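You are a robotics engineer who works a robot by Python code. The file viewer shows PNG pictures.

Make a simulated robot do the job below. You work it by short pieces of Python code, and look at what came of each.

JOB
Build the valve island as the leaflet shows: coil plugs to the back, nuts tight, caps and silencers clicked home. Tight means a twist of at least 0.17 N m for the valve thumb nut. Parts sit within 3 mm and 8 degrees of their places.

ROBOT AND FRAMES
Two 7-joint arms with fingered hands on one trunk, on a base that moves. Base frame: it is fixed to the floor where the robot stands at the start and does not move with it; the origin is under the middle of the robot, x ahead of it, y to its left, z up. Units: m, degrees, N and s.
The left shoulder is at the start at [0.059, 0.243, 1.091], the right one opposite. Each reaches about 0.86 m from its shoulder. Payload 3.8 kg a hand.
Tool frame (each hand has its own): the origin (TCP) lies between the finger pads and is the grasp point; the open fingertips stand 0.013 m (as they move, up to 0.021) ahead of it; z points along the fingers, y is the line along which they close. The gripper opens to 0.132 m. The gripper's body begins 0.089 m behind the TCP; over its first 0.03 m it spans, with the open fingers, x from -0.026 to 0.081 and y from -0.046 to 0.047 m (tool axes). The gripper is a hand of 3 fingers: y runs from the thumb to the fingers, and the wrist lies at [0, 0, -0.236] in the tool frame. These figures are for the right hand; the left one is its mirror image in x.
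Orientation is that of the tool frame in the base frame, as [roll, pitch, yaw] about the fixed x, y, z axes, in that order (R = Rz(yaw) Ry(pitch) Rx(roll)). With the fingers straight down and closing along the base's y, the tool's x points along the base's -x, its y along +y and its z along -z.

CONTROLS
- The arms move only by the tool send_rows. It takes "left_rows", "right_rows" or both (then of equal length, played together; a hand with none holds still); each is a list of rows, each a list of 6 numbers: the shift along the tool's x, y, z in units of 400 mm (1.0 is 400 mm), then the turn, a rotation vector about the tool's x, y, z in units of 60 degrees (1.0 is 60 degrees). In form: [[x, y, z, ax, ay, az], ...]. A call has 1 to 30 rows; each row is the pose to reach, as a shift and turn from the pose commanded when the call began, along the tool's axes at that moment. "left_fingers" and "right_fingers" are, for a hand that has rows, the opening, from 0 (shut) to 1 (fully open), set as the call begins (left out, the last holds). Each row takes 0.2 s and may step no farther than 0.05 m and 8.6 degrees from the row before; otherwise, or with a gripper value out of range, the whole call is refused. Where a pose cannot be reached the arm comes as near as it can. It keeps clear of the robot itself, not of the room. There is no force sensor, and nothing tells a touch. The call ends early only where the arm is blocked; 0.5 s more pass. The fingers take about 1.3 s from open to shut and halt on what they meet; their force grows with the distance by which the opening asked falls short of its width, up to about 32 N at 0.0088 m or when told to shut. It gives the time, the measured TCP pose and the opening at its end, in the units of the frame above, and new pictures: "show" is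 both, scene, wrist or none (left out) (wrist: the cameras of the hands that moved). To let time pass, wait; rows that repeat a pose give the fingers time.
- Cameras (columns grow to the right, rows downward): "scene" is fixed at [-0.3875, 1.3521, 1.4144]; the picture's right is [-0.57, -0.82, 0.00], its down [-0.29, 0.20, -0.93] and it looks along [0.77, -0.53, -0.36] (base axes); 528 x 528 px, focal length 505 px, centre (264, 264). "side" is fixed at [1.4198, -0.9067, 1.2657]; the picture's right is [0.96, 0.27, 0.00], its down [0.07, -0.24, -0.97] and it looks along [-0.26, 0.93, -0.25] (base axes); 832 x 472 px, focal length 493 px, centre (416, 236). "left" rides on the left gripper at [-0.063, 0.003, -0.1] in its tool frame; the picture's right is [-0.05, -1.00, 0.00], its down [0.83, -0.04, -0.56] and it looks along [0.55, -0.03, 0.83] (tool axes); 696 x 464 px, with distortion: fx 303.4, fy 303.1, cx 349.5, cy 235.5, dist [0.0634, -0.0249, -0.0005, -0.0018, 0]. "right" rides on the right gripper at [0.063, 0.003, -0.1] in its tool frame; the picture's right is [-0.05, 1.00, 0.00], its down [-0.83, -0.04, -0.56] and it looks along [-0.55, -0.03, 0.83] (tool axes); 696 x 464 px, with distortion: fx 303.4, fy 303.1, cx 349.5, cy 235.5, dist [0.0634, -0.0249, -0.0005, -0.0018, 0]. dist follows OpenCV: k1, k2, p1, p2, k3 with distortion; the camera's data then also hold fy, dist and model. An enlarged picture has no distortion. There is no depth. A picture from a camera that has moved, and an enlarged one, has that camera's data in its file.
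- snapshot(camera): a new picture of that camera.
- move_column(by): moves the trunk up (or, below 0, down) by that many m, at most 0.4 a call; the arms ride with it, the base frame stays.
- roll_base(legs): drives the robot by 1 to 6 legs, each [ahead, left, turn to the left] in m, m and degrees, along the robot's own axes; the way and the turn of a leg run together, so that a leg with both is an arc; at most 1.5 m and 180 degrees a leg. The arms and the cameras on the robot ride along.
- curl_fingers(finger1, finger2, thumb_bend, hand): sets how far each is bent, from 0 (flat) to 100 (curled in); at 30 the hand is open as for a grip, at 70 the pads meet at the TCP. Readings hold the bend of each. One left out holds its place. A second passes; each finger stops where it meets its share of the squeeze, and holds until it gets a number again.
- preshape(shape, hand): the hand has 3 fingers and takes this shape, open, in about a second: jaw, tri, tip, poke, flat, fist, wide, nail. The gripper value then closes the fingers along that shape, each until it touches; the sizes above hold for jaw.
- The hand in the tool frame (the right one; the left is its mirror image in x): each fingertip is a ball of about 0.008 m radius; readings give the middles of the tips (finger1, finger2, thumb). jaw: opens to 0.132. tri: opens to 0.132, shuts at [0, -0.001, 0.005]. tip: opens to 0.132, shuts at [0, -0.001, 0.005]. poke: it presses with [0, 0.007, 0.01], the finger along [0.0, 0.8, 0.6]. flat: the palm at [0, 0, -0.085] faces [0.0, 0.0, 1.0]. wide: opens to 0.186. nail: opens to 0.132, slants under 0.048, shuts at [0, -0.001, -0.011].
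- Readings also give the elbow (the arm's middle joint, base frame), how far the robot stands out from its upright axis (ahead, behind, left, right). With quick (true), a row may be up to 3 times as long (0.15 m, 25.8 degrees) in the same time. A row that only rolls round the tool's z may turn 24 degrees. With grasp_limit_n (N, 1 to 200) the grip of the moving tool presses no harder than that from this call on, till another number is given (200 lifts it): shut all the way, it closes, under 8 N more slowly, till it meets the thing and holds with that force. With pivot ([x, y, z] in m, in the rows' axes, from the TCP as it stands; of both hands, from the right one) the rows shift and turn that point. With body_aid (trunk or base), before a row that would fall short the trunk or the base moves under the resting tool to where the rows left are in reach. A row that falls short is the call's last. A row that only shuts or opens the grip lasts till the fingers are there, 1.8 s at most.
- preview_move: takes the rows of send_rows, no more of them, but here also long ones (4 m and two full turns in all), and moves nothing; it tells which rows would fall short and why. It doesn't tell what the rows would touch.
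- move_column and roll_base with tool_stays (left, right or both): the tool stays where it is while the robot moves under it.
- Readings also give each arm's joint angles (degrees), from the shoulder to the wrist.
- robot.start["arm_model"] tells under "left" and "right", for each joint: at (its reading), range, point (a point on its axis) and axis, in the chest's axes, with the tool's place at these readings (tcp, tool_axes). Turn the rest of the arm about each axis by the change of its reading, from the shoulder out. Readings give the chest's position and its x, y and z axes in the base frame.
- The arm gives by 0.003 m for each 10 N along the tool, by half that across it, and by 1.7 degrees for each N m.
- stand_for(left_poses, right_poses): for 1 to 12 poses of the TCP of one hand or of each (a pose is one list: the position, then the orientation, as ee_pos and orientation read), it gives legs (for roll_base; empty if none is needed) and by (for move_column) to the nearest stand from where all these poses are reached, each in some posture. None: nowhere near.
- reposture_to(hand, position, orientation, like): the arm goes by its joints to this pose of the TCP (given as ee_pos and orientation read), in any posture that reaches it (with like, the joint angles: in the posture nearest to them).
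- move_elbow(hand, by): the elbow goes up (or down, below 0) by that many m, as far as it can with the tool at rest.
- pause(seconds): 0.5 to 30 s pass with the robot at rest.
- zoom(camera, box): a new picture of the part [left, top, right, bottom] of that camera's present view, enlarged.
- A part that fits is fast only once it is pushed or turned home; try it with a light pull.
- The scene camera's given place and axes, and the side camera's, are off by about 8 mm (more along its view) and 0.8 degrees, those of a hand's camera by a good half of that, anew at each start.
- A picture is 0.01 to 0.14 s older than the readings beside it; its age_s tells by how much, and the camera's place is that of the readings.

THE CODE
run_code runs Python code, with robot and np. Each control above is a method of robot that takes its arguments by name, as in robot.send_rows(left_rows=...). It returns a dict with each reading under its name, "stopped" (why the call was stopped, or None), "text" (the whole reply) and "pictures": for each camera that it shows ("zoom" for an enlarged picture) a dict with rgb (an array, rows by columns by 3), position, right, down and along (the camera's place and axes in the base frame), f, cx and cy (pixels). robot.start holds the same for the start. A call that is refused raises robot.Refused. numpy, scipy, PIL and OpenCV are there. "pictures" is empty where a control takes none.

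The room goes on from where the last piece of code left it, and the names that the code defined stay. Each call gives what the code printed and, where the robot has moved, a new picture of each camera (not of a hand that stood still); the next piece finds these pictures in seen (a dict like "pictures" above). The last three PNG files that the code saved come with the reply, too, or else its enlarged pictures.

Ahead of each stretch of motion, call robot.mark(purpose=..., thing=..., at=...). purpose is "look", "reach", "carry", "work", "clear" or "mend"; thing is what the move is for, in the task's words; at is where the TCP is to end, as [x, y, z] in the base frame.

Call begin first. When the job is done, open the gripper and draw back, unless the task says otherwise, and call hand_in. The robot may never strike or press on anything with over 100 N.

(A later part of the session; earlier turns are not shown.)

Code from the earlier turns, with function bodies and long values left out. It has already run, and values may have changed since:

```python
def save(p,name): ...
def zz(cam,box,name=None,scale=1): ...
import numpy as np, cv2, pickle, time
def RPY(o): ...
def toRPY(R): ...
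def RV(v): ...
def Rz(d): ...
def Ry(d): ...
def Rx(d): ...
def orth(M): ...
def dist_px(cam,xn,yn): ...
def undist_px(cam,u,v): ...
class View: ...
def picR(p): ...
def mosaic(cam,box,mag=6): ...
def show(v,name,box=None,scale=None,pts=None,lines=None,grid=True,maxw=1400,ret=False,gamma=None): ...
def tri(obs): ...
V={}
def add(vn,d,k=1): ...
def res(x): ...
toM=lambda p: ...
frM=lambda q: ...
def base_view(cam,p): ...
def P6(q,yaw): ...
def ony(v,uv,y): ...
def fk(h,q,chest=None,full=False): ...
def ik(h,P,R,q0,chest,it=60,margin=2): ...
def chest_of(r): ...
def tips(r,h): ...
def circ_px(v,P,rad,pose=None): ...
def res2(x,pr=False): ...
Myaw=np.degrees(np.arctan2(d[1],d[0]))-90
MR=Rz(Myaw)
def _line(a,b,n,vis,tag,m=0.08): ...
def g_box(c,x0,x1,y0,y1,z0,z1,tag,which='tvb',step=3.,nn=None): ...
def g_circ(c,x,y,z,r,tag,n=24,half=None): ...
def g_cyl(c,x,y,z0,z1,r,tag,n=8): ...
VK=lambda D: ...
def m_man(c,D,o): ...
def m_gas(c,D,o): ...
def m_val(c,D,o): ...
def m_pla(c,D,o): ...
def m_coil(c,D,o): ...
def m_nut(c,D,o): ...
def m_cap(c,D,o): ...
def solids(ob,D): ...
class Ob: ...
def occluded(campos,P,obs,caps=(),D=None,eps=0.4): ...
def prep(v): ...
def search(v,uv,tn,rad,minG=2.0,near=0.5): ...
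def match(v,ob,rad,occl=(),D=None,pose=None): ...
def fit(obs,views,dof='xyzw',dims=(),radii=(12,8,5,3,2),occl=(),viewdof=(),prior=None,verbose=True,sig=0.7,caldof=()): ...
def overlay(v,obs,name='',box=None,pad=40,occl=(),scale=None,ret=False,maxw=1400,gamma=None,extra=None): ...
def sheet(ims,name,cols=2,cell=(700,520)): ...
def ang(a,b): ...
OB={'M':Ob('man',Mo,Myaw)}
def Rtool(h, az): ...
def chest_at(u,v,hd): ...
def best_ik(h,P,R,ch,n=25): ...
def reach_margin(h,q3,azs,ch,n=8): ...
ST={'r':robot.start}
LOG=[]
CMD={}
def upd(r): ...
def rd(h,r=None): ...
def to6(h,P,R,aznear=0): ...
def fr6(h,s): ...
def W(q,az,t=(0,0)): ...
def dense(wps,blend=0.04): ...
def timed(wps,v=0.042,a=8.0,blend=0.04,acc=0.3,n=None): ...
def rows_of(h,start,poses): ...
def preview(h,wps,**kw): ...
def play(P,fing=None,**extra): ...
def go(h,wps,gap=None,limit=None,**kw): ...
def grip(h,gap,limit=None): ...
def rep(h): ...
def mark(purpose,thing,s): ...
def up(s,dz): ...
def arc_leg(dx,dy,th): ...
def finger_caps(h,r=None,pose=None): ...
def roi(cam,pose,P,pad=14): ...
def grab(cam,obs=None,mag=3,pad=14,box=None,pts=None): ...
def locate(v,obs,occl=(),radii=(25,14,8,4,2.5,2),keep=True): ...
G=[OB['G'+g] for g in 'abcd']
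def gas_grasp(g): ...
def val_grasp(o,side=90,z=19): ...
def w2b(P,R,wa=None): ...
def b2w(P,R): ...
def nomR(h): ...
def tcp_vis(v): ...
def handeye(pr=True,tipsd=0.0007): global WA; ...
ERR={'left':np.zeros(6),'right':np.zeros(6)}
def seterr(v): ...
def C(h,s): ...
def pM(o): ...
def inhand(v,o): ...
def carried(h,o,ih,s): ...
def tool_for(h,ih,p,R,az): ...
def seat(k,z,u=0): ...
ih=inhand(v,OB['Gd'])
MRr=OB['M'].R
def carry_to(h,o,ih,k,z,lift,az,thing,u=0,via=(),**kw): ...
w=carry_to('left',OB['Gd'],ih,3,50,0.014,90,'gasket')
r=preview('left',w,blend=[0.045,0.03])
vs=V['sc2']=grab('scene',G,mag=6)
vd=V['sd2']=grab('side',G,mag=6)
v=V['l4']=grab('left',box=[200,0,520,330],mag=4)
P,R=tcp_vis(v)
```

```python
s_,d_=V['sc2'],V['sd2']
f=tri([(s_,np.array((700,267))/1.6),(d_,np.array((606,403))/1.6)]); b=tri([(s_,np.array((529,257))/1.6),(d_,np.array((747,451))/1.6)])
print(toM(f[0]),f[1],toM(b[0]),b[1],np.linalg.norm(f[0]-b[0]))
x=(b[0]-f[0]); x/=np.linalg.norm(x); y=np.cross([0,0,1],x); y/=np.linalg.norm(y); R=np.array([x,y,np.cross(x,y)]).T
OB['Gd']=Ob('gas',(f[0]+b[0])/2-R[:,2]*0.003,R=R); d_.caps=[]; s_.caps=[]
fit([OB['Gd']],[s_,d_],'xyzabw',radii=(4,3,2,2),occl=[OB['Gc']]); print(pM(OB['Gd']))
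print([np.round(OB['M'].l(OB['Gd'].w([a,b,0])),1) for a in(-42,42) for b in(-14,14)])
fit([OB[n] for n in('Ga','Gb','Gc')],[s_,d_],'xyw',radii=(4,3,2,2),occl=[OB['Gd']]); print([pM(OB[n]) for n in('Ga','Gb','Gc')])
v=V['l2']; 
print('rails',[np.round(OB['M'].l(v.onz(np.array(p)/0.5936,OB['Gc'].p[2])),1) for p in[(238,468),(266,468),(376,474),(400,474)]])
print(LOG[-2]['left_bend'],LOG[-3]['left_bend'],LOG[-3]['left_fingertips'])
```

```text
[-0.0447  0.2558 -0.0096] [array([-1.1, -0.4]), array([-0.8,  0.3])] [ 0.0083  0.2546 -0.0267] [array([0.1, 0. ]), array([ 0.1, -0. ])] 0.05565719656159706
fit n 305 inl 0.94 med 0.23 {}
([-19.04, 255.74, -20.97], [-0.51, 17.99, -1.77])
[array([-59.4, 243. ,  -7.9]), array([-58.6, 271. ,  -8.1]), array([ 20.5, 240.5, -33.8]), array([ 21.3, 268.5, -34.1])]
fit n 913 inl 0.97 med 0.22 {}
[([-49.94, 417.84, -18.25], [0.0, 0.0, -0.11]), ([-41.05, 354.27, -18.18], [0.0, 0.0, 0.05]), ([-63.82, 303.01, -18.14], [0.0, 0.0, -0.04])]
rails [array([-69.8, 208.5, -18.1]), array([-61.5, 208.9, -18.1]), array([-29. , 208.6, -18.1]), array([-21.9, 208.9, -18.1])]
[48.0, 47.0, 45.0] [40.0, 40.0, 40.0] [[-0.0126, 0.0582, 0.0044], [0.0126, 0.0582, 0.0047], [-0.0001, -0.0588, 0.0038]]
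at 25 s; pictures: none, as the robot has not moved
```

```python
M=OB['M']; vhat=M.R[:2,1]; uhat=M.R[:2,0]
def WM(q,az,tv=0,tu=0): return np.r_[M.w(q),az+M.yaw-Myaw,tv*vhat+tu*uhat]
def by_tip(h,s,tip):  # s gives the place of a point of the hand (tool mm) -> TCP pose
    P,R=fr6(h,s); s=np.array(s); s[:3]=P-R@np.array(tip)/1000; return s
ERR['left']=np.r_[MR@[0.0003,0,0.0003],0,0,0]
TH=[0,-74.3,3.8]
pre=by_tip('left',WM([32,254.3,-24.7],88.5,tv=3),TH)
print(toM(pre[:3]))
mark('mend','gasket',pre)
go('left',[up(CMD['left'],0.016)])
w=[C('left',np.r_[pre[:2],CMD['left'][2],pre[3:]]),C('left',pre)]
go('left',w,gap=0.132,v=[0.042,0.025],blend=0.05)
v=grab('left',box=[200,60,600,464],mag=4); locate(v,[M,OB['Gc']],occl=[OB['Gd']]); seterr(v)
P,R=tcp_vis(v); print([np.round(M.l(P+R@t),1) for t in v.tips])
fit([OB['Gd']],[v],'xyzabw',radii=(8,4,2.5,2)); print(pM(OB['Gd']))
overlay(v,[OB['Gd']],'a.png',pad=300,extra=[circ_px(v,P+R@t,0.008) for t in v.tips])
```

```text
[-0.0423  0.2561 -0.0167]
left t=26.5 at [ -4.1 -70.7  74.3] [91.4  0.  -0.2] rd-cmd [0.3 0.8 0.4] [-0.1  0.1 -0.1] gap 0.0 q [126, 15, -81, 84, -79, 84, 76]
left t=29.9 at [-41.9 255.8 -17.4] [88.4 -0.6  3. ] rd-cmd [ 0.7 -0.3 -0.4] [-0.2  0.1  0.1] gap 0.1318 q [104, 63, -86, 109, -88, 78, 48]
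fit n 110 inl 0.99 med 0.12 {}
 view shift (M, mm) [-0.94 -1.67 -0.74] rot [-0.23  0.2   0.02] sd [0.12 0.07 0.1 ]
 tcp(vis) [-42.18 255.82 -17.56] [88.51 -0.82  2.98] err [ 0.4  -0.27 -0.59] [-0.05 -0.15  0.06]
[array([-115.4,  269.7,  -20.4]), array([-116.4,  246.2,  -18.4]), array([ 33.4, 254.1, -26.2])]
fit n 159 inl 0.93 med 0.13 {}
([-18.91, 255.65, -21.05], [-0.6, 18.18, -2.02])
at 30 s; pictures: scene, left, side, a.png
```

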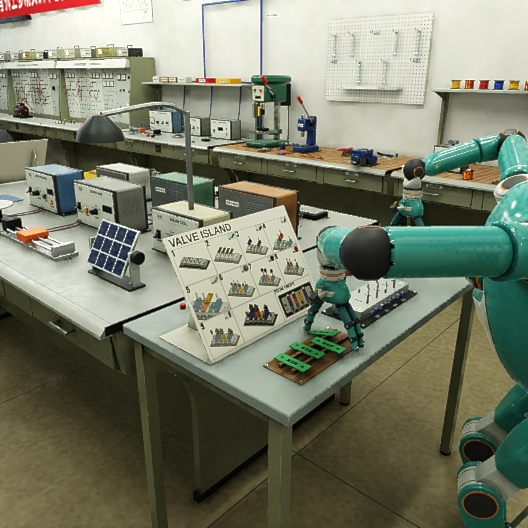

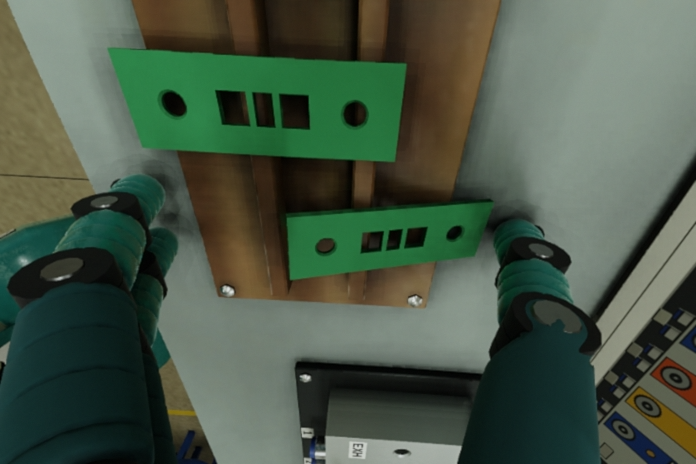

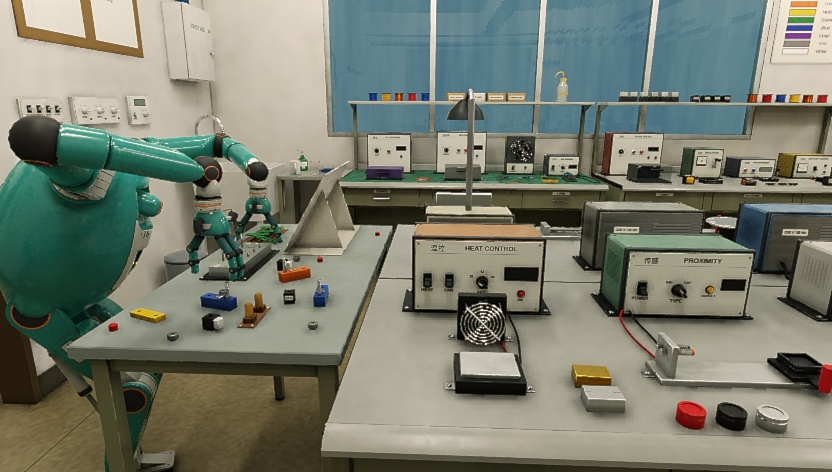

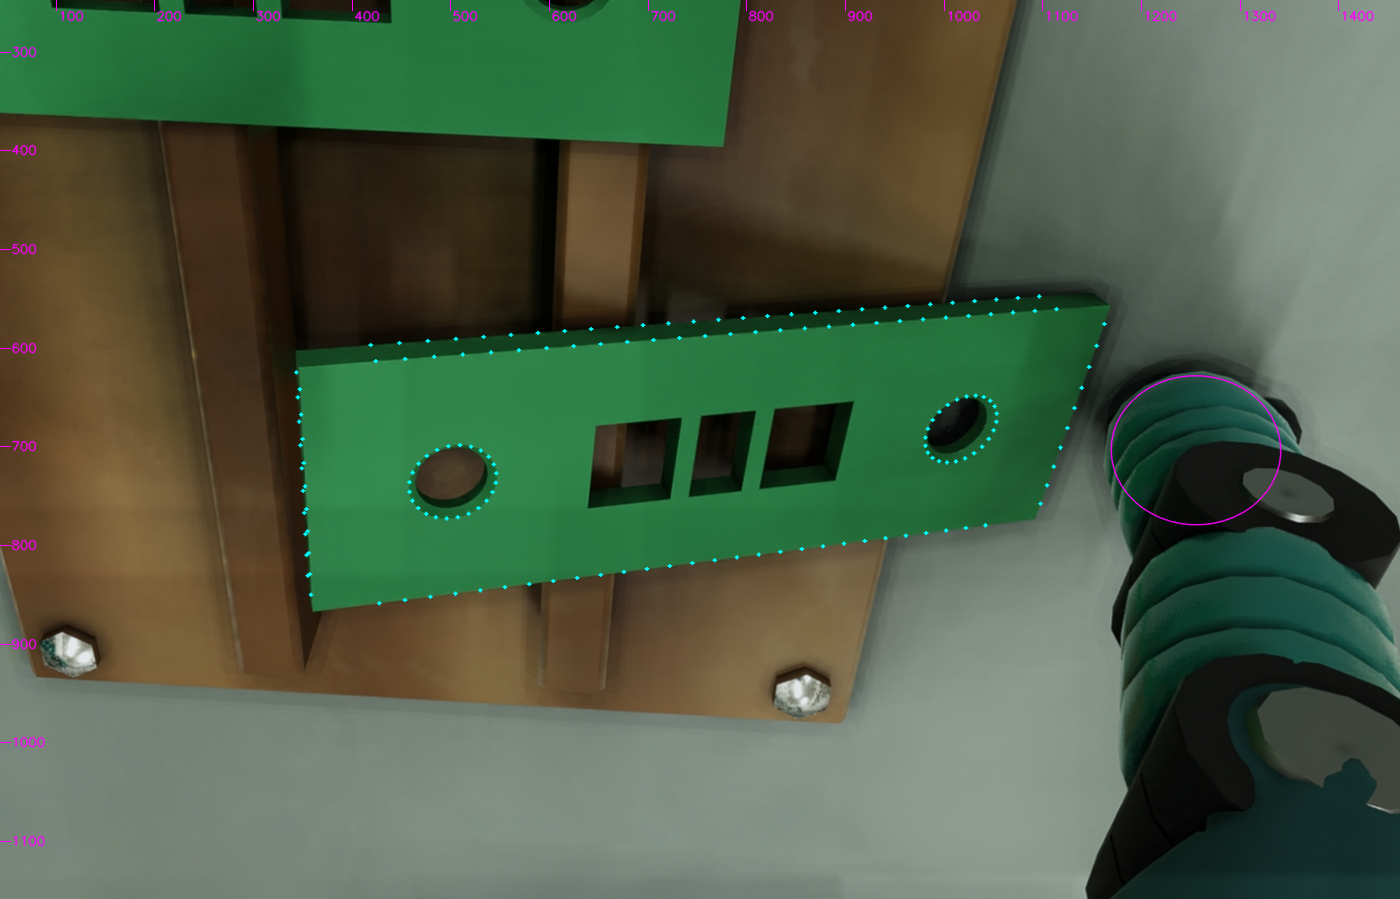

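```python
ERR['left'][4:]*=0.5
a=by_tip('left',WM([20,254.4,-25.0],88.5,tv=3),TH); b=by_tip('left',WM([9.0,254.7,-22.8],88.5,tv=3),TH)
mark('mend','gasket',b)
go('left',[C('left',a),C('left',b)],v=0.005,blend=0.003)
g=WM([-37,255.8,-18.1+1.5+4.2],88.5,tv=0.7)
go('left',[C('left',g)],v=0.012)
v=grab('left',box=[150,60,560,464],mag=4); locate(v,[M,OB['Gc']]); seterr(v)
show(v,'a.png')
```

```text
left t=31.8 at [-63.8 257.  -15.3] [88.5 -0.7  2.7] rd-cmd [ 1.9  0.3 -1.1] [-0.1 -0.1 -0.2] gap 0.1318 q [104, 66, -85, 115, -89, 78, 50]
left t=33.5 at [-36.4 256.8 -12.4] [88.6 -0.2  0.8] rd-cmd [ 1.3  0.9 -0.9] [-0.  -0.1  0.1] gap 0.1321 q [106, 63, -86, 110, -89, 76, 48]
fit n 135 inl 1.00 med 0.13 {}
 view shift (M, mm) [ 1.04 -1.35  0.64] rot [-0.07  0.05  0.03] sd [0.11 0.07 0.08]
 tcp(vis) [-36.53 256.08 -11.89] [88.59 -0.23  0.79] err [ 1.18  0.16 -0.41] [-0.03 -0.15  0.14]
at 33 s; pictures: scene, left, side, a.png
```

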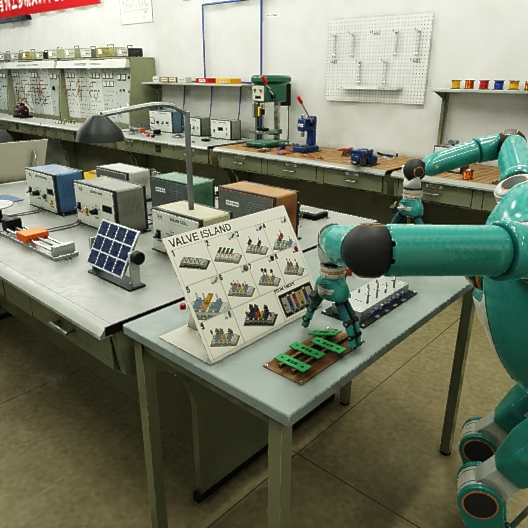

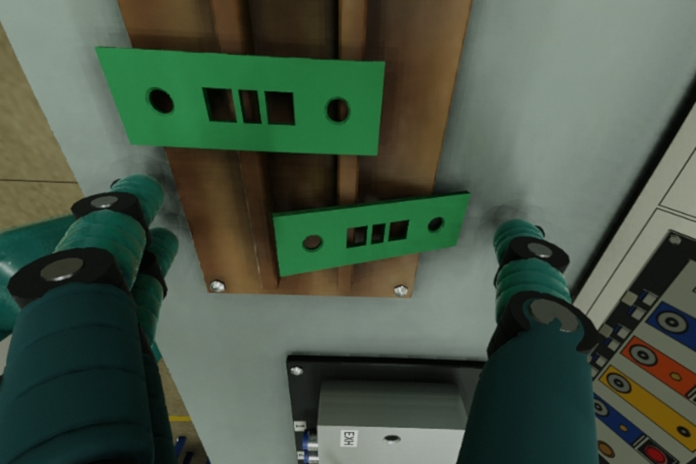

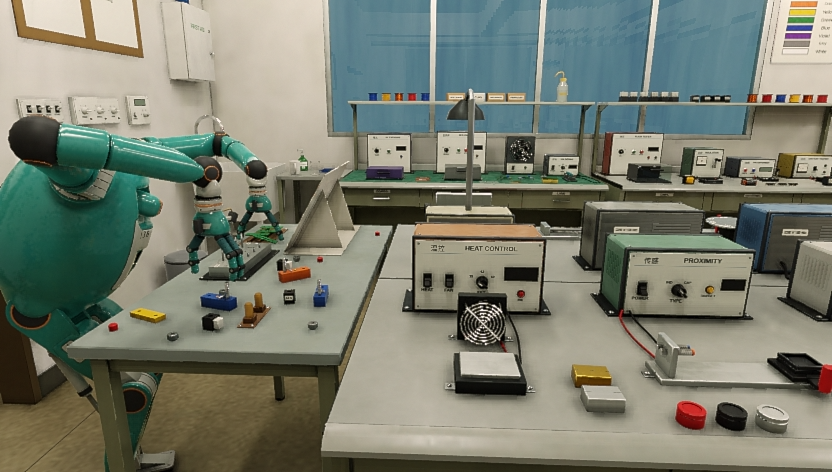

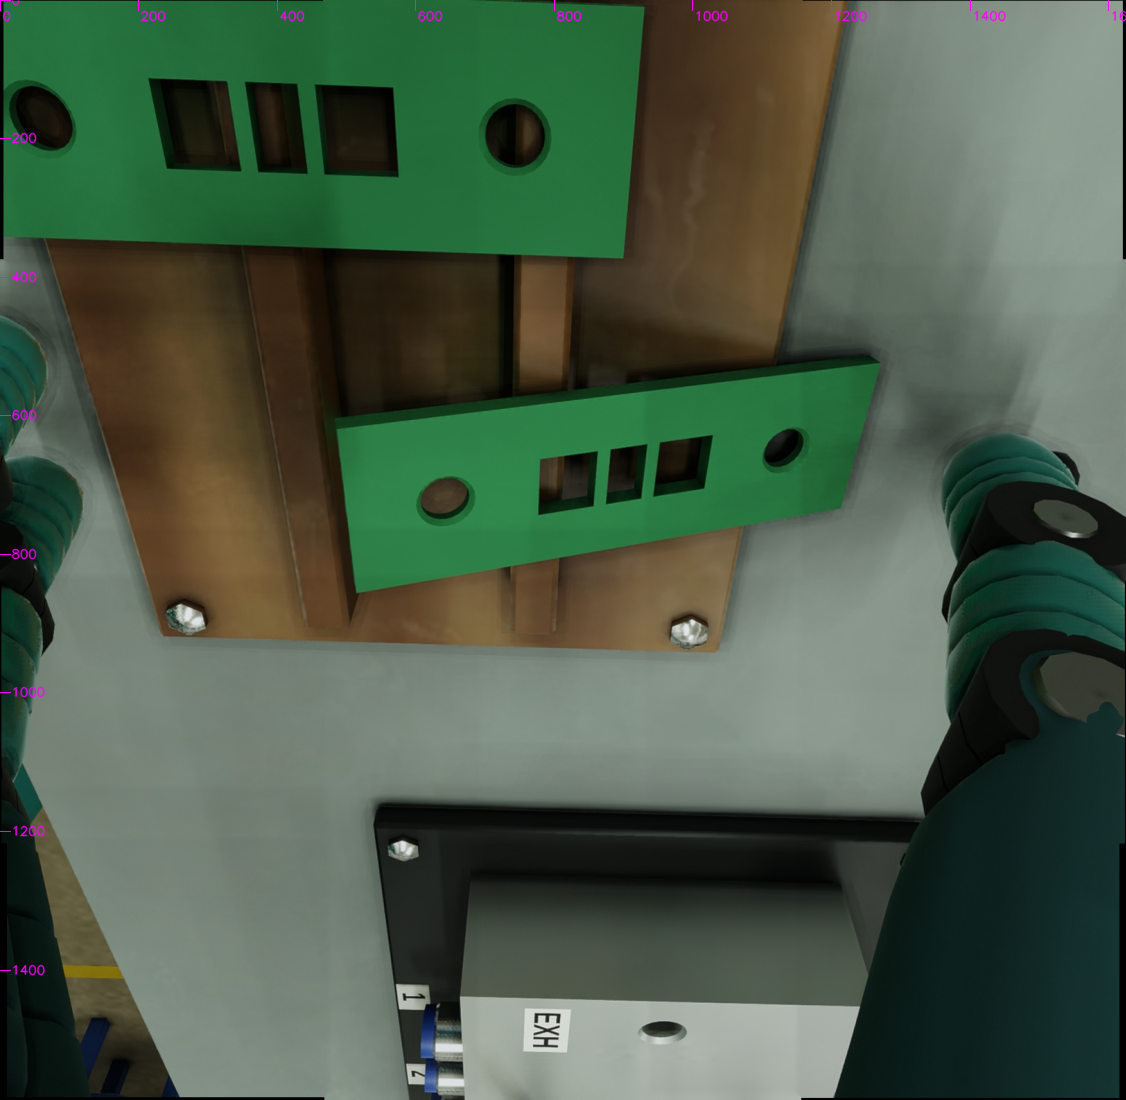

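```python
fit([OB['Gd']],[v],'xyzabw',radii=(40,25,14,8,4,2.5,2)); print(pM(OB['Gd']))
print([np.round(M.l(OB['Gd'].w([a,b,0])),1) for a in(-42,42) for b in(-14,14)])
for L in LOG[-3:]: print(L['left_fingertips'],L['left_bend'],L['left_finger_gap'])
k=1100/v.img.shape[0]
print('rails',[np.round(M.l(v.onz(np.array(p)/k,OB['Gc'].p[2])),1) for p in[(306,627),(348,629),(514,633),(556,635)]])
print('tray',[np.round(M.l(v.onz(np.array(p)/k,M.p[2]-0.0305)),1) for p in[(163,636),(718,651)]])
overlay(v,[OB['Gd']],'a.png',pad=100)
```

```text
fit n 160 inl 0.93 med 0.13 {}
([-19.27, 254.5, -20.82], [-0.01, 18.46, -0.16])
[array([-59.1, 240.6,  -7.5]), array([-59.1, 268.6,  -7.5]), array([ 20.5, 240.4, -34.1]), array([ 20.6, 268.4, -34.1])]
[[-0.0117, 0.0736, 0.0064], [0.0118, 0.0741, 0.0045], [-0.0002, -0.0756, 0.0042]] [30.0, 30.0, 29.0] 0.1318
[[-0.0117, 0.0736, 0.0064], [0.0118, 0.0741, 0.0045], [0.0007, -0.0766, 0.0049]] [30.0, 30.0, 30.0] 0.1318
[[-0.0117, 0.0736, 0.0064], [0.0118, 0.0741, 0.0045], [-0.0002, -0.0749, 0.0045]] [30.0, 30.0, 28.0] 0.1321
rails [array([-71.3, 220.7, -18.1]), array([-64. , 220.5, -18.1]), array([-35.1, 220.7, -18.1]), array([-27.7, 220.5, -18.1])]
tray [array([-104.3,  205.3,  -30.5]), array([  4.8, 205.8, -30.5])]
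at 33 s; pictures: a.png
```

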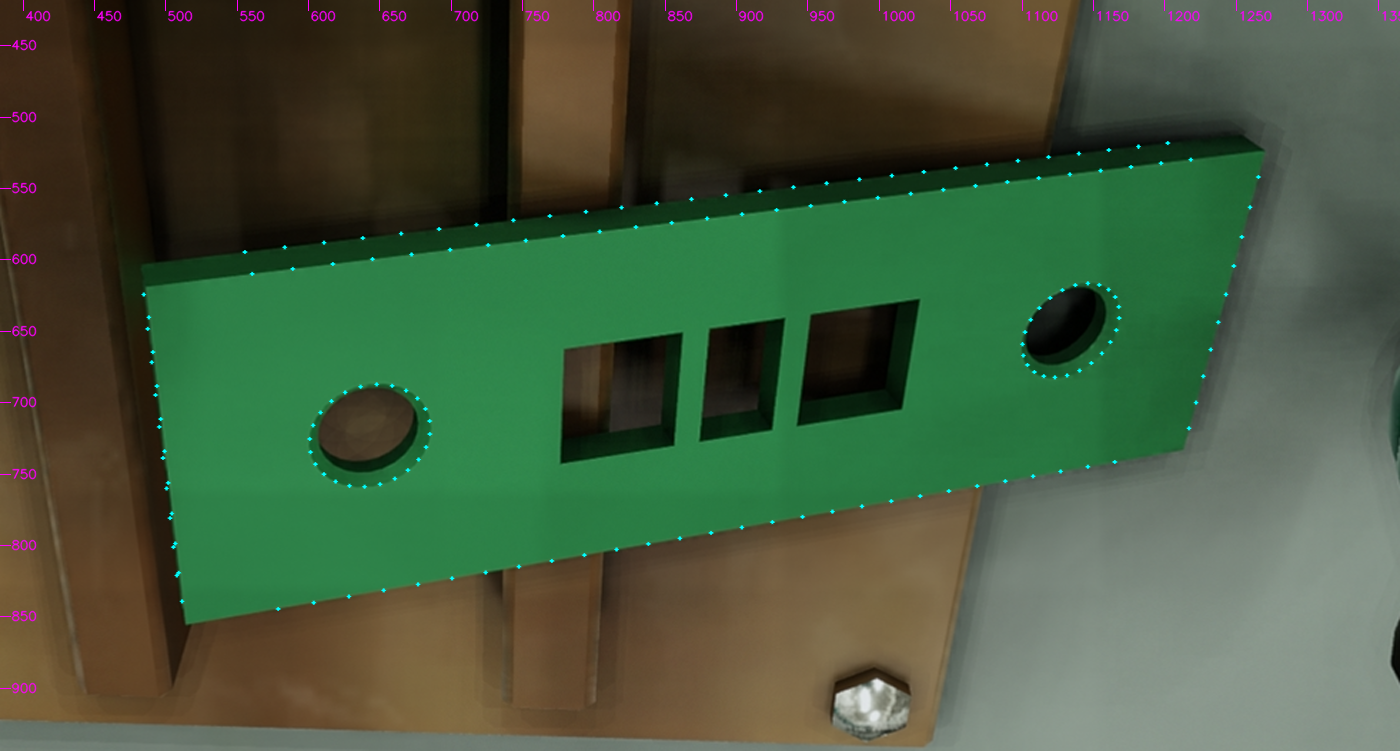

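```python
ERR['left']=np.r_[MR@[0.0008,0,-0.0004],0,-0.1,0.1]
pts=[[32,254.4,-24.6],[20,254.4,-25.0],[11.5,254.4,-22.0],[9,254.4,-20.3],[8,254.4,-7.5]]
w=[C('left',by_tip('left',WM(p,90,tv=t),TH)) for p,t in zip(pts,(2.5,2.5,2.5,2.5,0.7))]
mark('mend','gasket',w[-1])
go('left',w,v=[0.008,0.005,0.005,0.005,0.005],blend=0.0015)
v=grab('left',box=[200,60,600,464],mag=4); locate(v,[M,OB['Gc']]); seterr(v)
OB['Gd']=Ob('gas',M.w([-38,254.5,-18.1]),M.yaw)
fit([OB['Gd']],[v],'xyzabw',radii=(40,25,14,8,4,2.5,2)); print(pM(OB['Gd']))
overlay(v,[OB['Gd']],'a.png',pad=200)
```

```text
left t=36.0 at [-67.2 254.9  -1.6] [90.1 -0.   0.6] rd-cmd [0.2 0.7 0.5] [0. 0. 0.] gap 0.1321 q [106, 67, -85, 118, -89, 77, 53]
fit n 147 inl 1.00 med 0.09 {}
 view shift (M, mm) [-0.28 -0.24 -0.49] rot [-0.11 -0.1   0.12] sd [0.18 0.09 0.04]
 tcp(vis) [-66.66 254.63  -2.02] [90.04 -0.2   0.6 ] err [0.69 0.41 0.03] [-0.03 -0.14  0.02]
fit n 50 inl 0.72 med 0.73 {}
([-39.3, 249.13, -24.53], [-5.93, -3.69, 9.52])
at 36 s; pictures: scene, left, side, a.png
```

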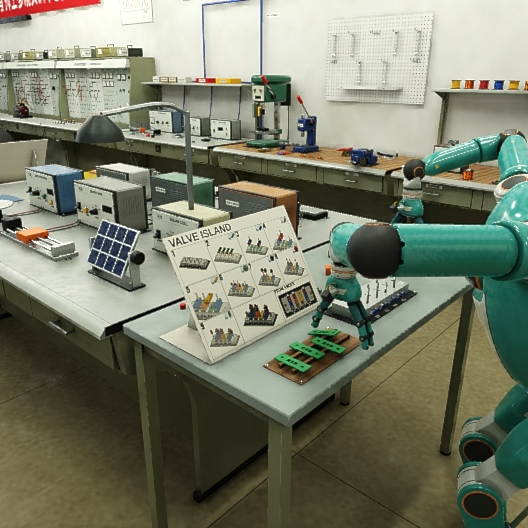

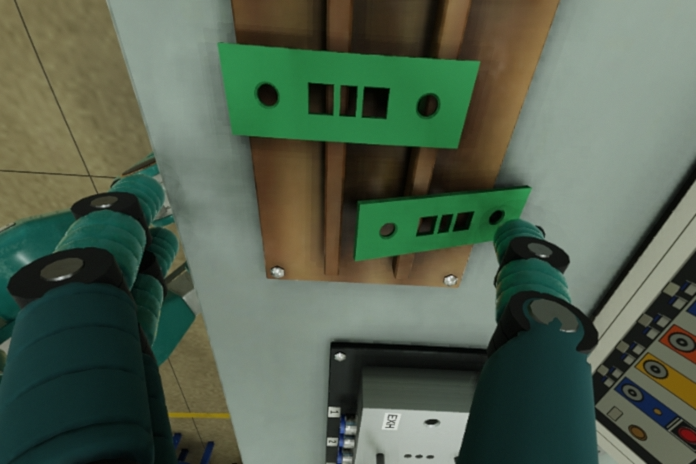

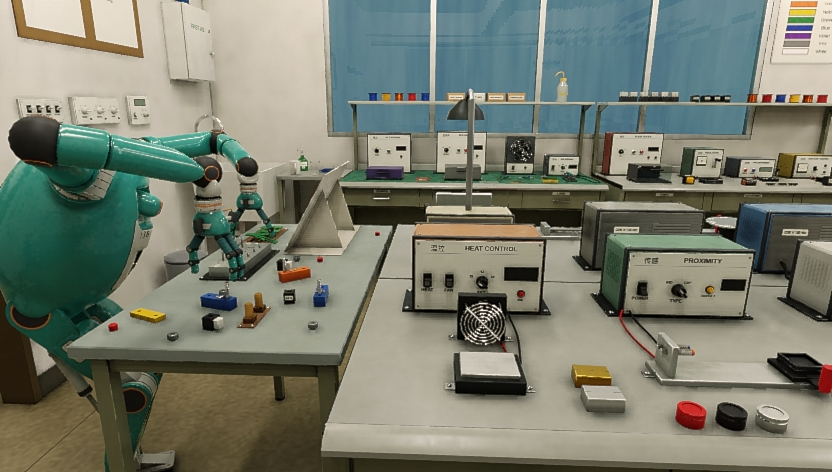

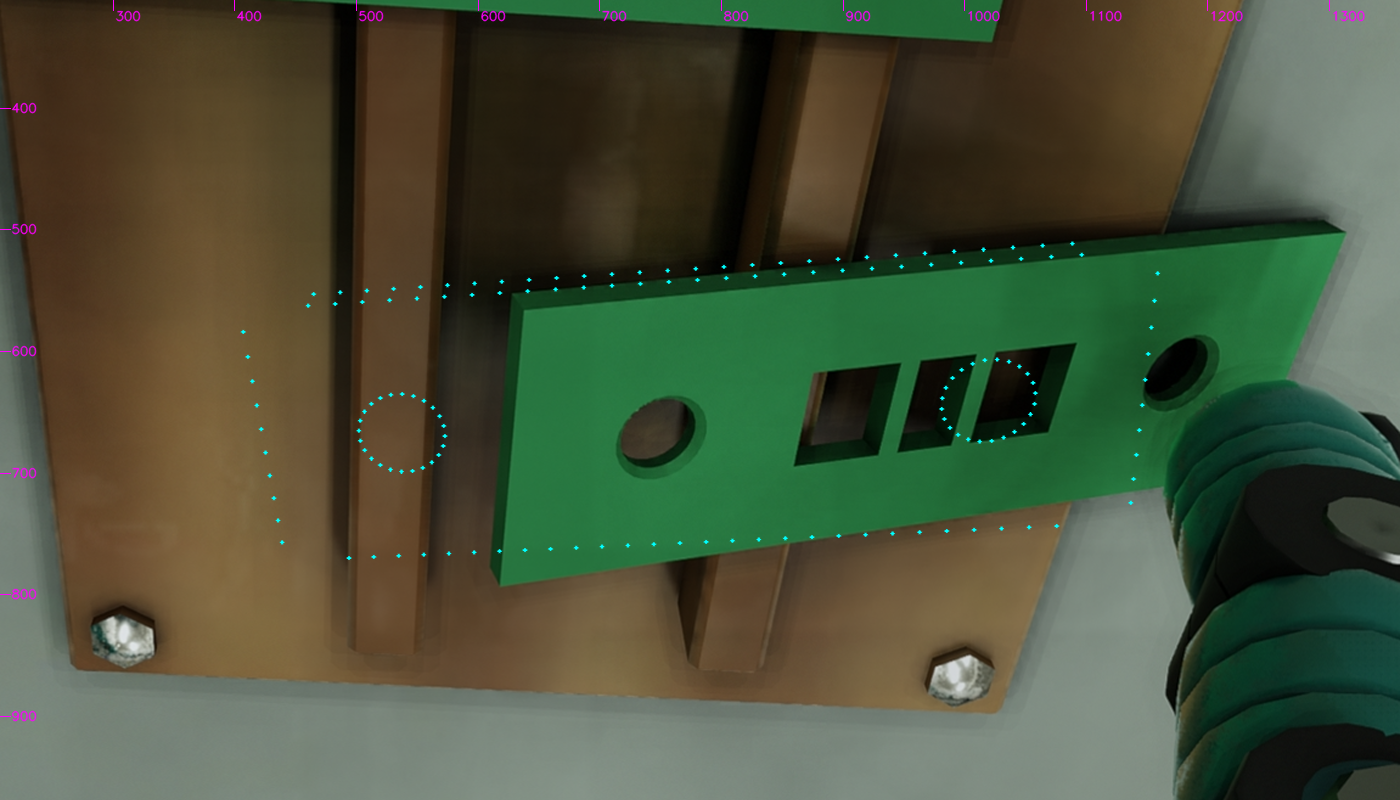

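```python
OB['Gd']=Ob('gas',M.w([-19.27,254.5,-20.82]),R=M.R@Ry(18.46))
fit([OB['Gd']],[v],'xyzabw',radii=(25,14,8,4,2.5,2)); print(pM(OB['Gd']))
print([np.round(M.l(OB['Gd'].w([a,b,0])),1) for a in(-42,42) for b in(-14,14)])
print(LOG[-1]['left_fingertips'])
vs=grab('scene',[OB['Gd']],mag=6,pad=20); overlay(vs,[OB['Gd']],'b.png',pad=100)
vd=grab('side',[OB['Gd']],mag=6,pad=10); overlay(vd,[OB['Gd']],'c.png',pad=100)
```

```text
fit n 153 inl 0.99 med 0.14 {}
([-18.25, 254.25, -21.14], [-0.07, 17.99, -0.12])
[array([-58.2, 240.3,  -8.2]), array([-58.2, 268.3,  -8.2]), array([ 21.7, 240.2, -34.1]), array([ 21.7, 268.2, -34.1])]
[[-0.0117, 0.0736, 0.0064], [0.0118, 0.0741, 0.0045], [0.0007, -0.0751, 0.0039]]
at 36 s; pictures: b.png, c.png
```

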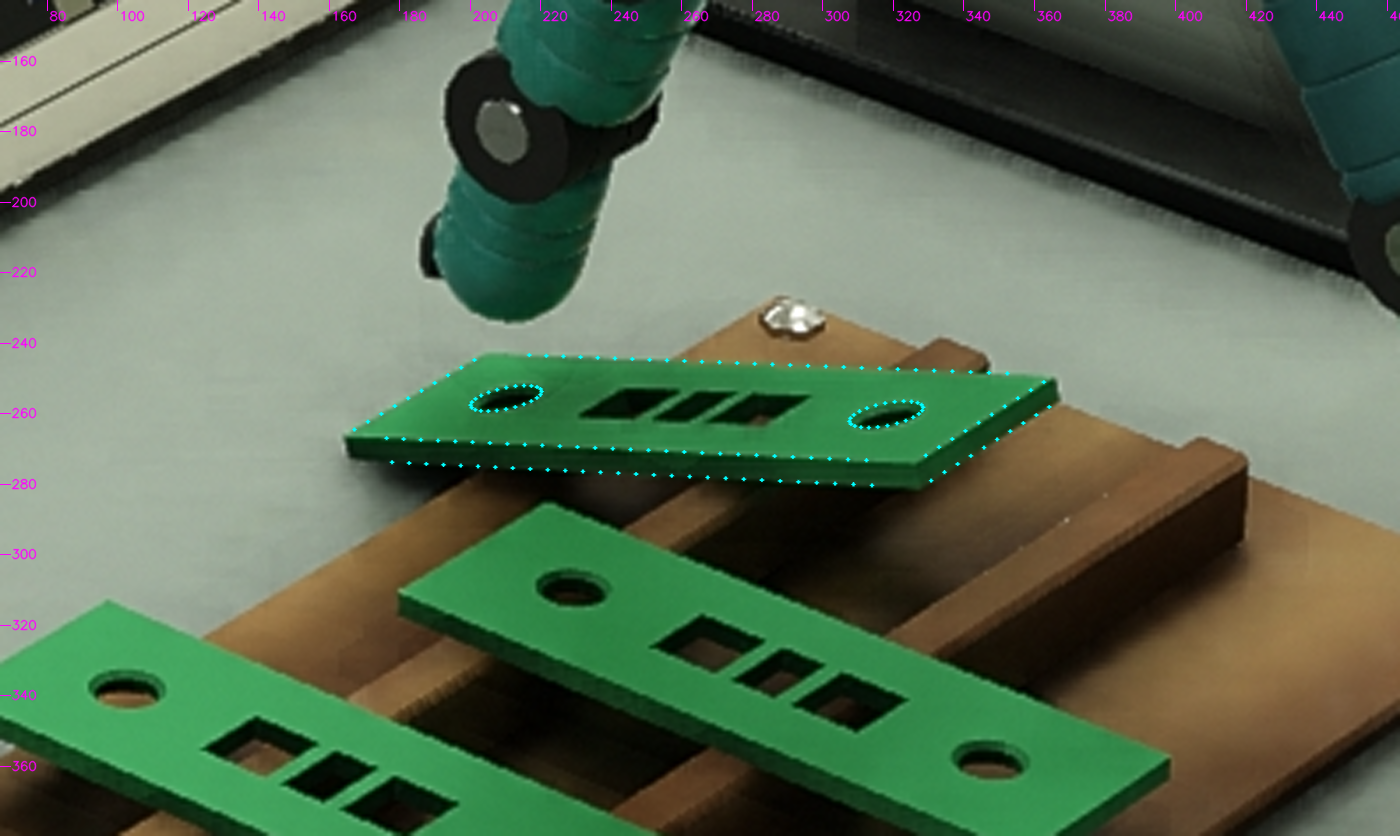

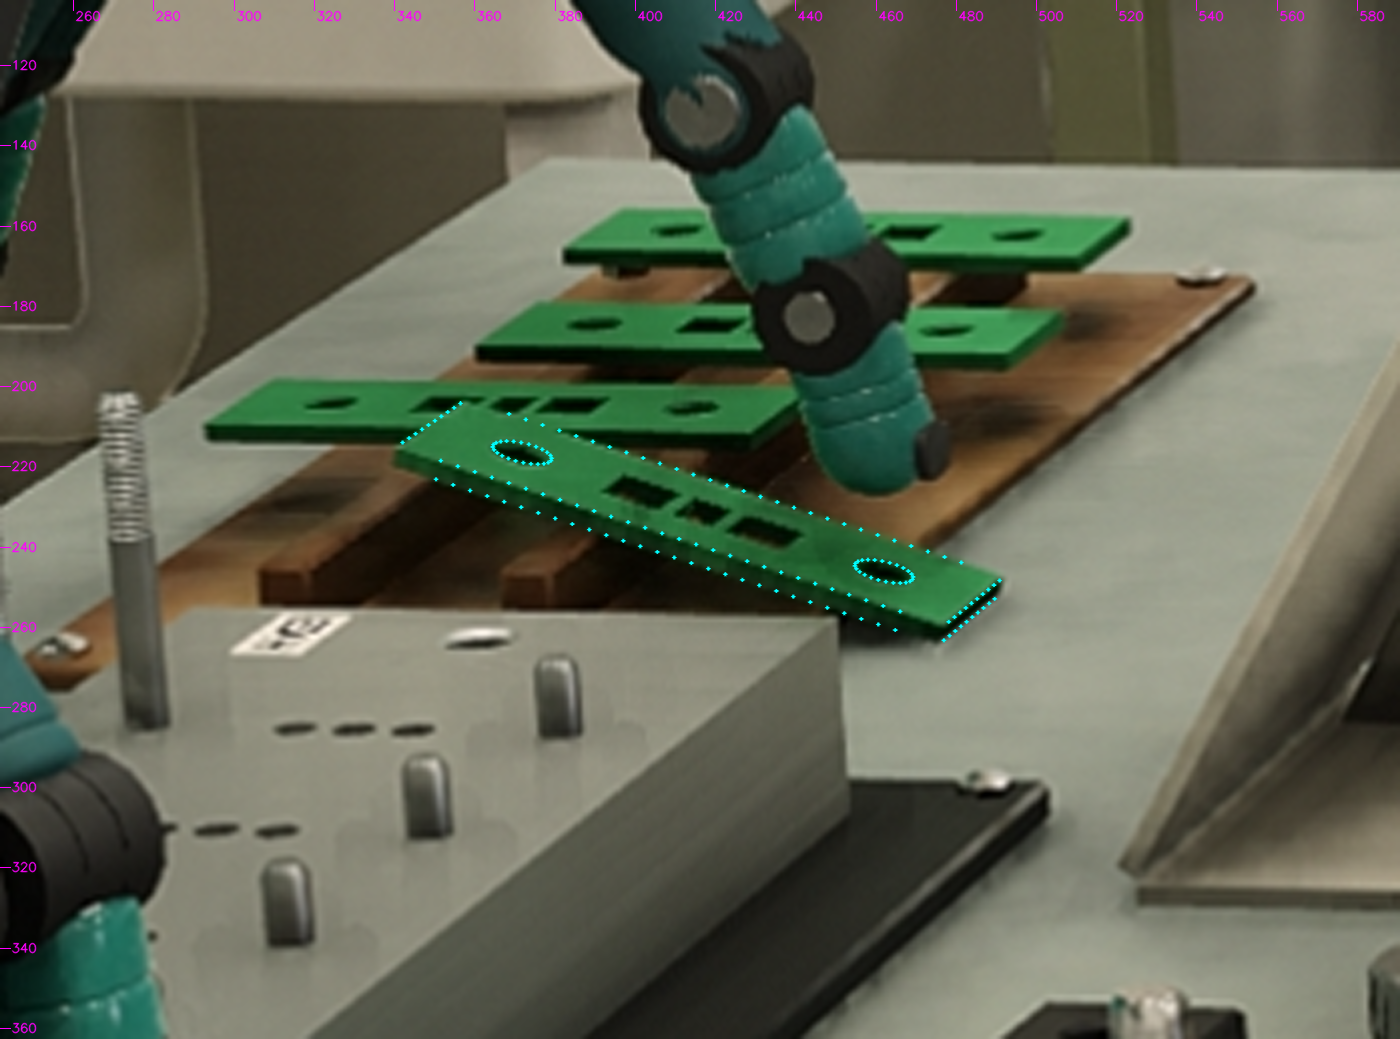

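```python
ERR['left']=np.r_[MR@[0.0008,0.0002,-0.0002],0,-0.1,0.1]
pts=[[30,254.3,-12],[33,254.3,-24.6],[20,254.3,-25.0],[11.5,254.3,-22.0],[-1,254.3,-21.8]]
w=[C('left',by_tip('left',WM(p,90,tv=2.5),TH)) for p in pts]
mark('mend','gasket',w[-1])
go('left',w,v=[0.012,0.01,0.006,0.006,0.006],blend=[0.006,0.0015,0.002,0.002])
print(ST['r']['left_fingertips'])
vd=grab('side',[OB['Gd']],mag=6,pad=10); overlay(vd,[OB['Gd']],'c.png',pad=100)
```

```text
left t=38.9 at [-75.3 254.4 -15. ] [90.1 -0.4  2.1] rd-cmd [ 0.9  0.5 -0.8] [ 0.   0.1 -0.3] gap 0.1314 q [104, 67, -85, 118, -90, 77, 54]
[[-0.0117, 0.0736, 0.0064], [0.0118, 0.0741, 0.0045], [-0.0001, -0.0768, 0.003]]
at 39 s; pictures: scene, left, side, c.png
```

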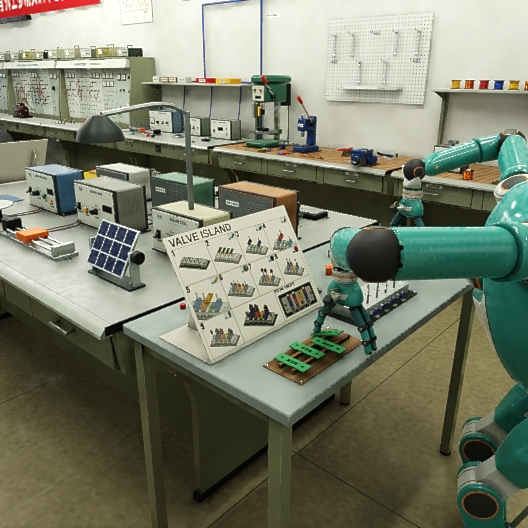

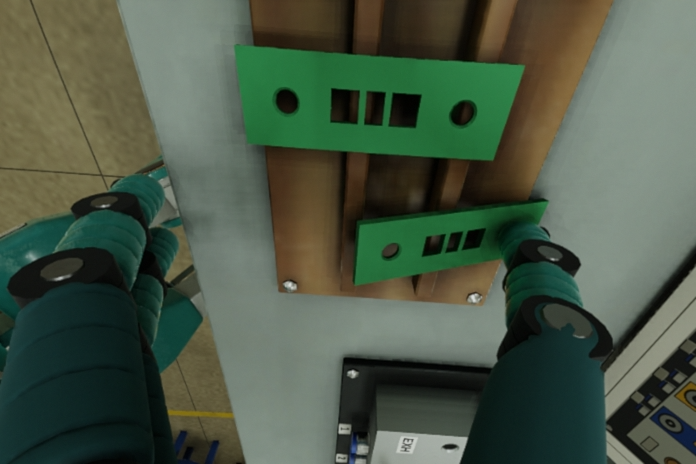

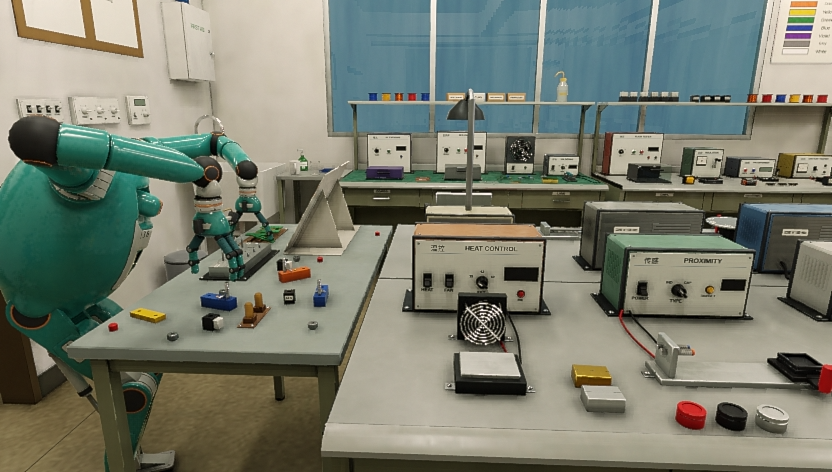

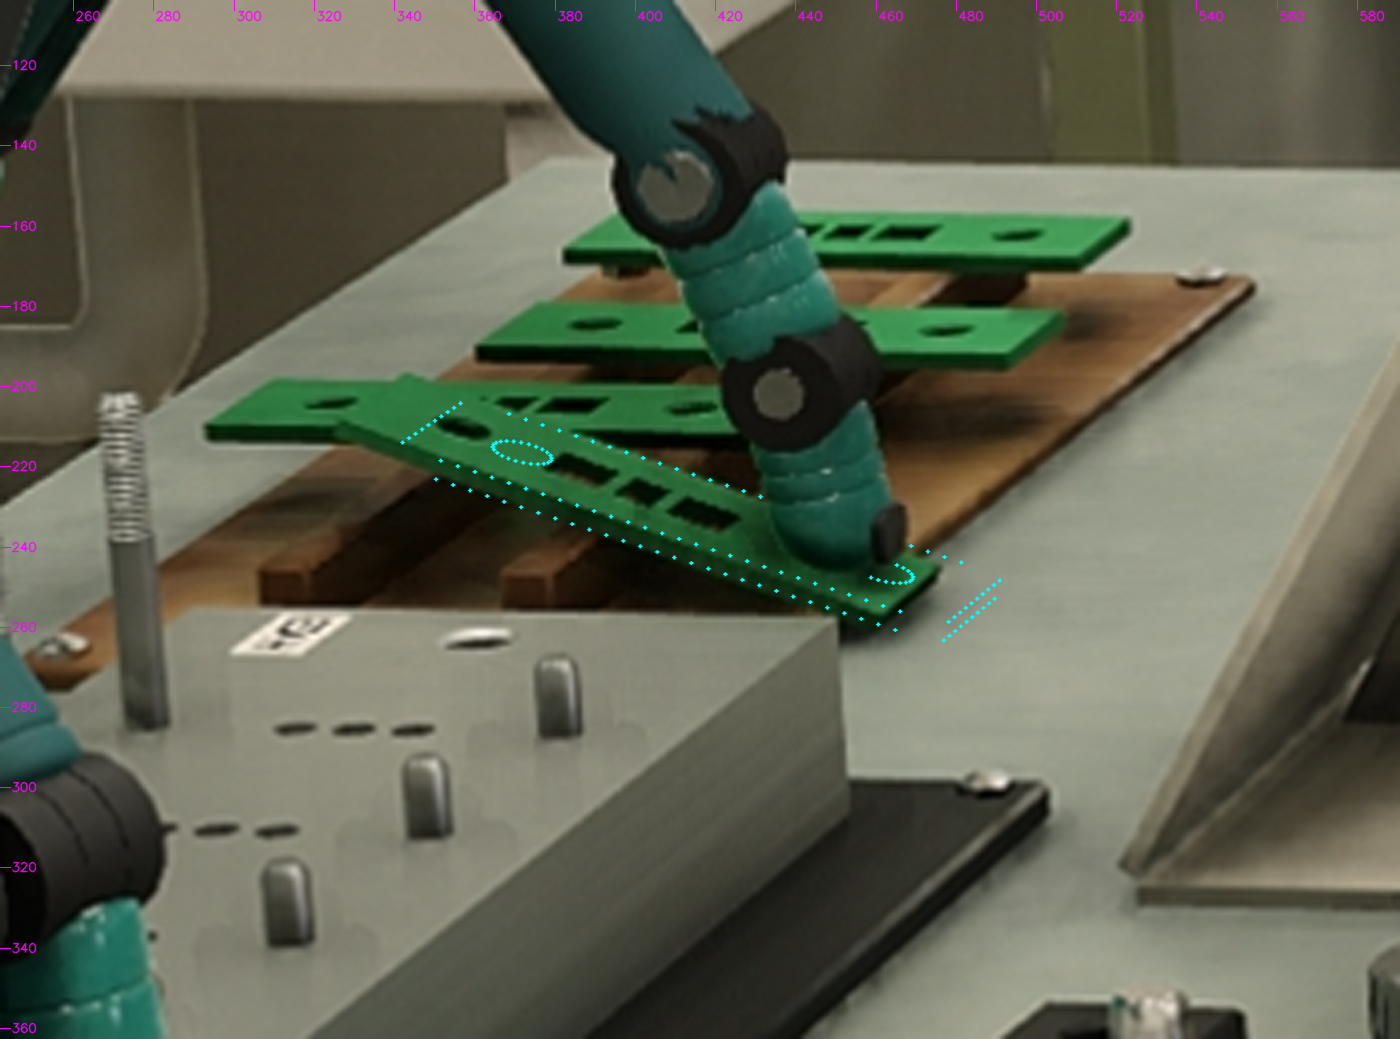

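```python
v=grab('left',box=[220,40,600,464],mag=4); locate(v,[M,OB['Gc']]); seterr(v)
OB['Gd']=Ob('gas',M.w([-26.3,254.3,-18.7]),R=M.R@Ry(20.9))
fit([OB['Gd']],[v,vd],'xyzabw',radii=(20,14,8,4,2.5,2)); print(pM(OB['Gd']))
print([np.round(M.l(OB['Gd'].w([a,b,0])),1) for a in(-42,42) for b in(-14,14)])
P,R=tcp_vis(v); T=P+R@v.tips[2]; print('thumb',M.l(T),OB['Gd'].l(T),'unloaded',OB['Gd'].l(P+R@np.array([0,-0.075,0.004])))
overlay(v,[OB['Gd']],'a.png',pad=200,extra=[circ_px(v,T,0.008)])
```

```text
fit n 168 inl 0.85 med 0.32 {}
 view shift (M, mm) [ 0.42 -0.51  0.3 ] rot [-0.06  0.1   0.11] sd [0.17 0.07 0.03]
 tcp(vis) [-75.02 254.28 -13.49] [90.1  -0.49  2.07] err [1.15 0.38 0.73] [ 0.04 -0.03 -0.26]
fit n 256 inl 0.97 med 0.16 {}
([-27.31, 254.48, -18.3], [0.16, 20.08, 0.26])
[array([-66.7, 240.3,  -3.9]), array([-66.8, 268.3,  -3.8]), array([ 12.2, 240.7, -32.8]), array([ 12.1, 268.7, -32.7])]
thumb [  1.9217 254.6246 -19.6881] [27.9355  0.0321  8.7334] unloaded [26.5308 -0.065   7.2276]
at 39 s; pictures: a.png
```

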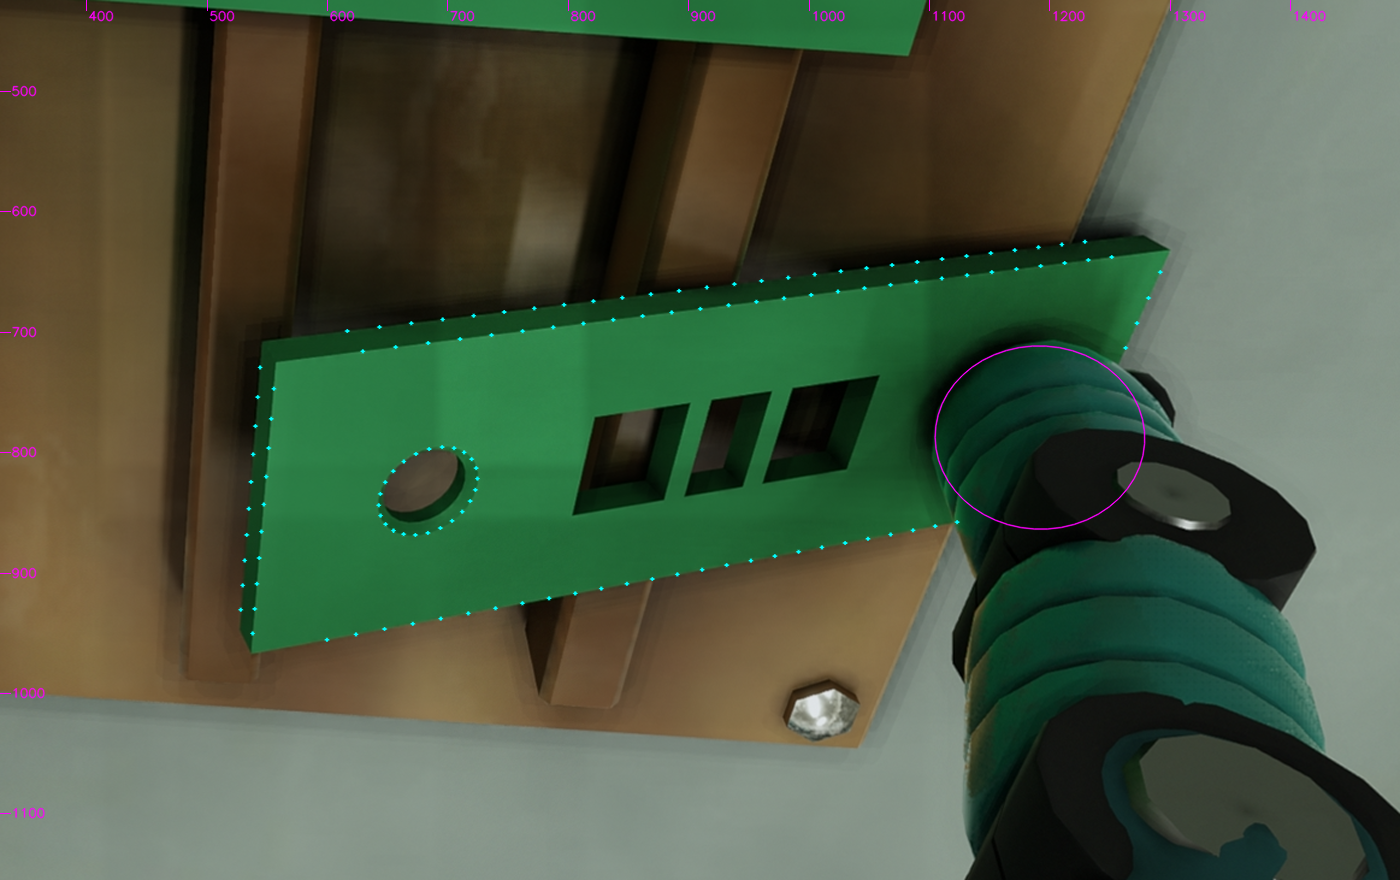

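```python
ERR['left']=np.r_[MR@[0.0008,0.0002,-0.0002],0,-0.1,0.1]
pts=[[-2,254.4,-19.8],[-6.5,254.4,-17.7],[-12.3,254.4,-16.6],[-14.5,254.4,-14],[-16.3,254.4,-9.3],[-16.3,254.4,-3]]
w=[C('left',by_tip('left',WM(p,90,tv=2.5),TH)) for p in pts]
mark('mend','gasket',w[-1])
go('left',w,v=0.0035,blend=0.001)
v=grab('left',box=[220,40,620,464],mag=4); locate(v,[M,OB['Gc']]); seterr(v)
OB['Gd']=Ob('gas',M.w([-44,254.5,-18.1]),M.yaw)
fit([OB['Gd']],[v],'xyzabw',radii=(40,25,14,8,4,2.5,2)); print(pM(OB['Gd']))
overlay(v,[OB['Gd']],'a.png',pad=200)
```

```text
left t=41.6 at [-92.  254.8   5.4] [90.1 -0.6  2.4] rd-cmd [-0.5  0.8  0.8] [ 0.  -0.1  0.1] gap 0.1321 q [108, 70, -86, 122, -87, 78, 55]
fit n 183 inl 0.93 med 0.13 {}
 view shift (M, mm) [-0.76  0.41  0.58] rot [-0.1   0.14 -0.05] sd [0.21 0.08 0.07]
 tcp(vis) [-91.82 254.34   4.92] [90.11 -0.57  2.32] err [-0.36  0.36  0.34] [ 0.05 -0.11 -0.01]
fit n 127 inl 0.98 med 0.13 {}
([-47.09, 254.81, -18.07], [-0.14, 0.13, -1.04])
at 42 s; pictures: scene, left, side, a.png
```

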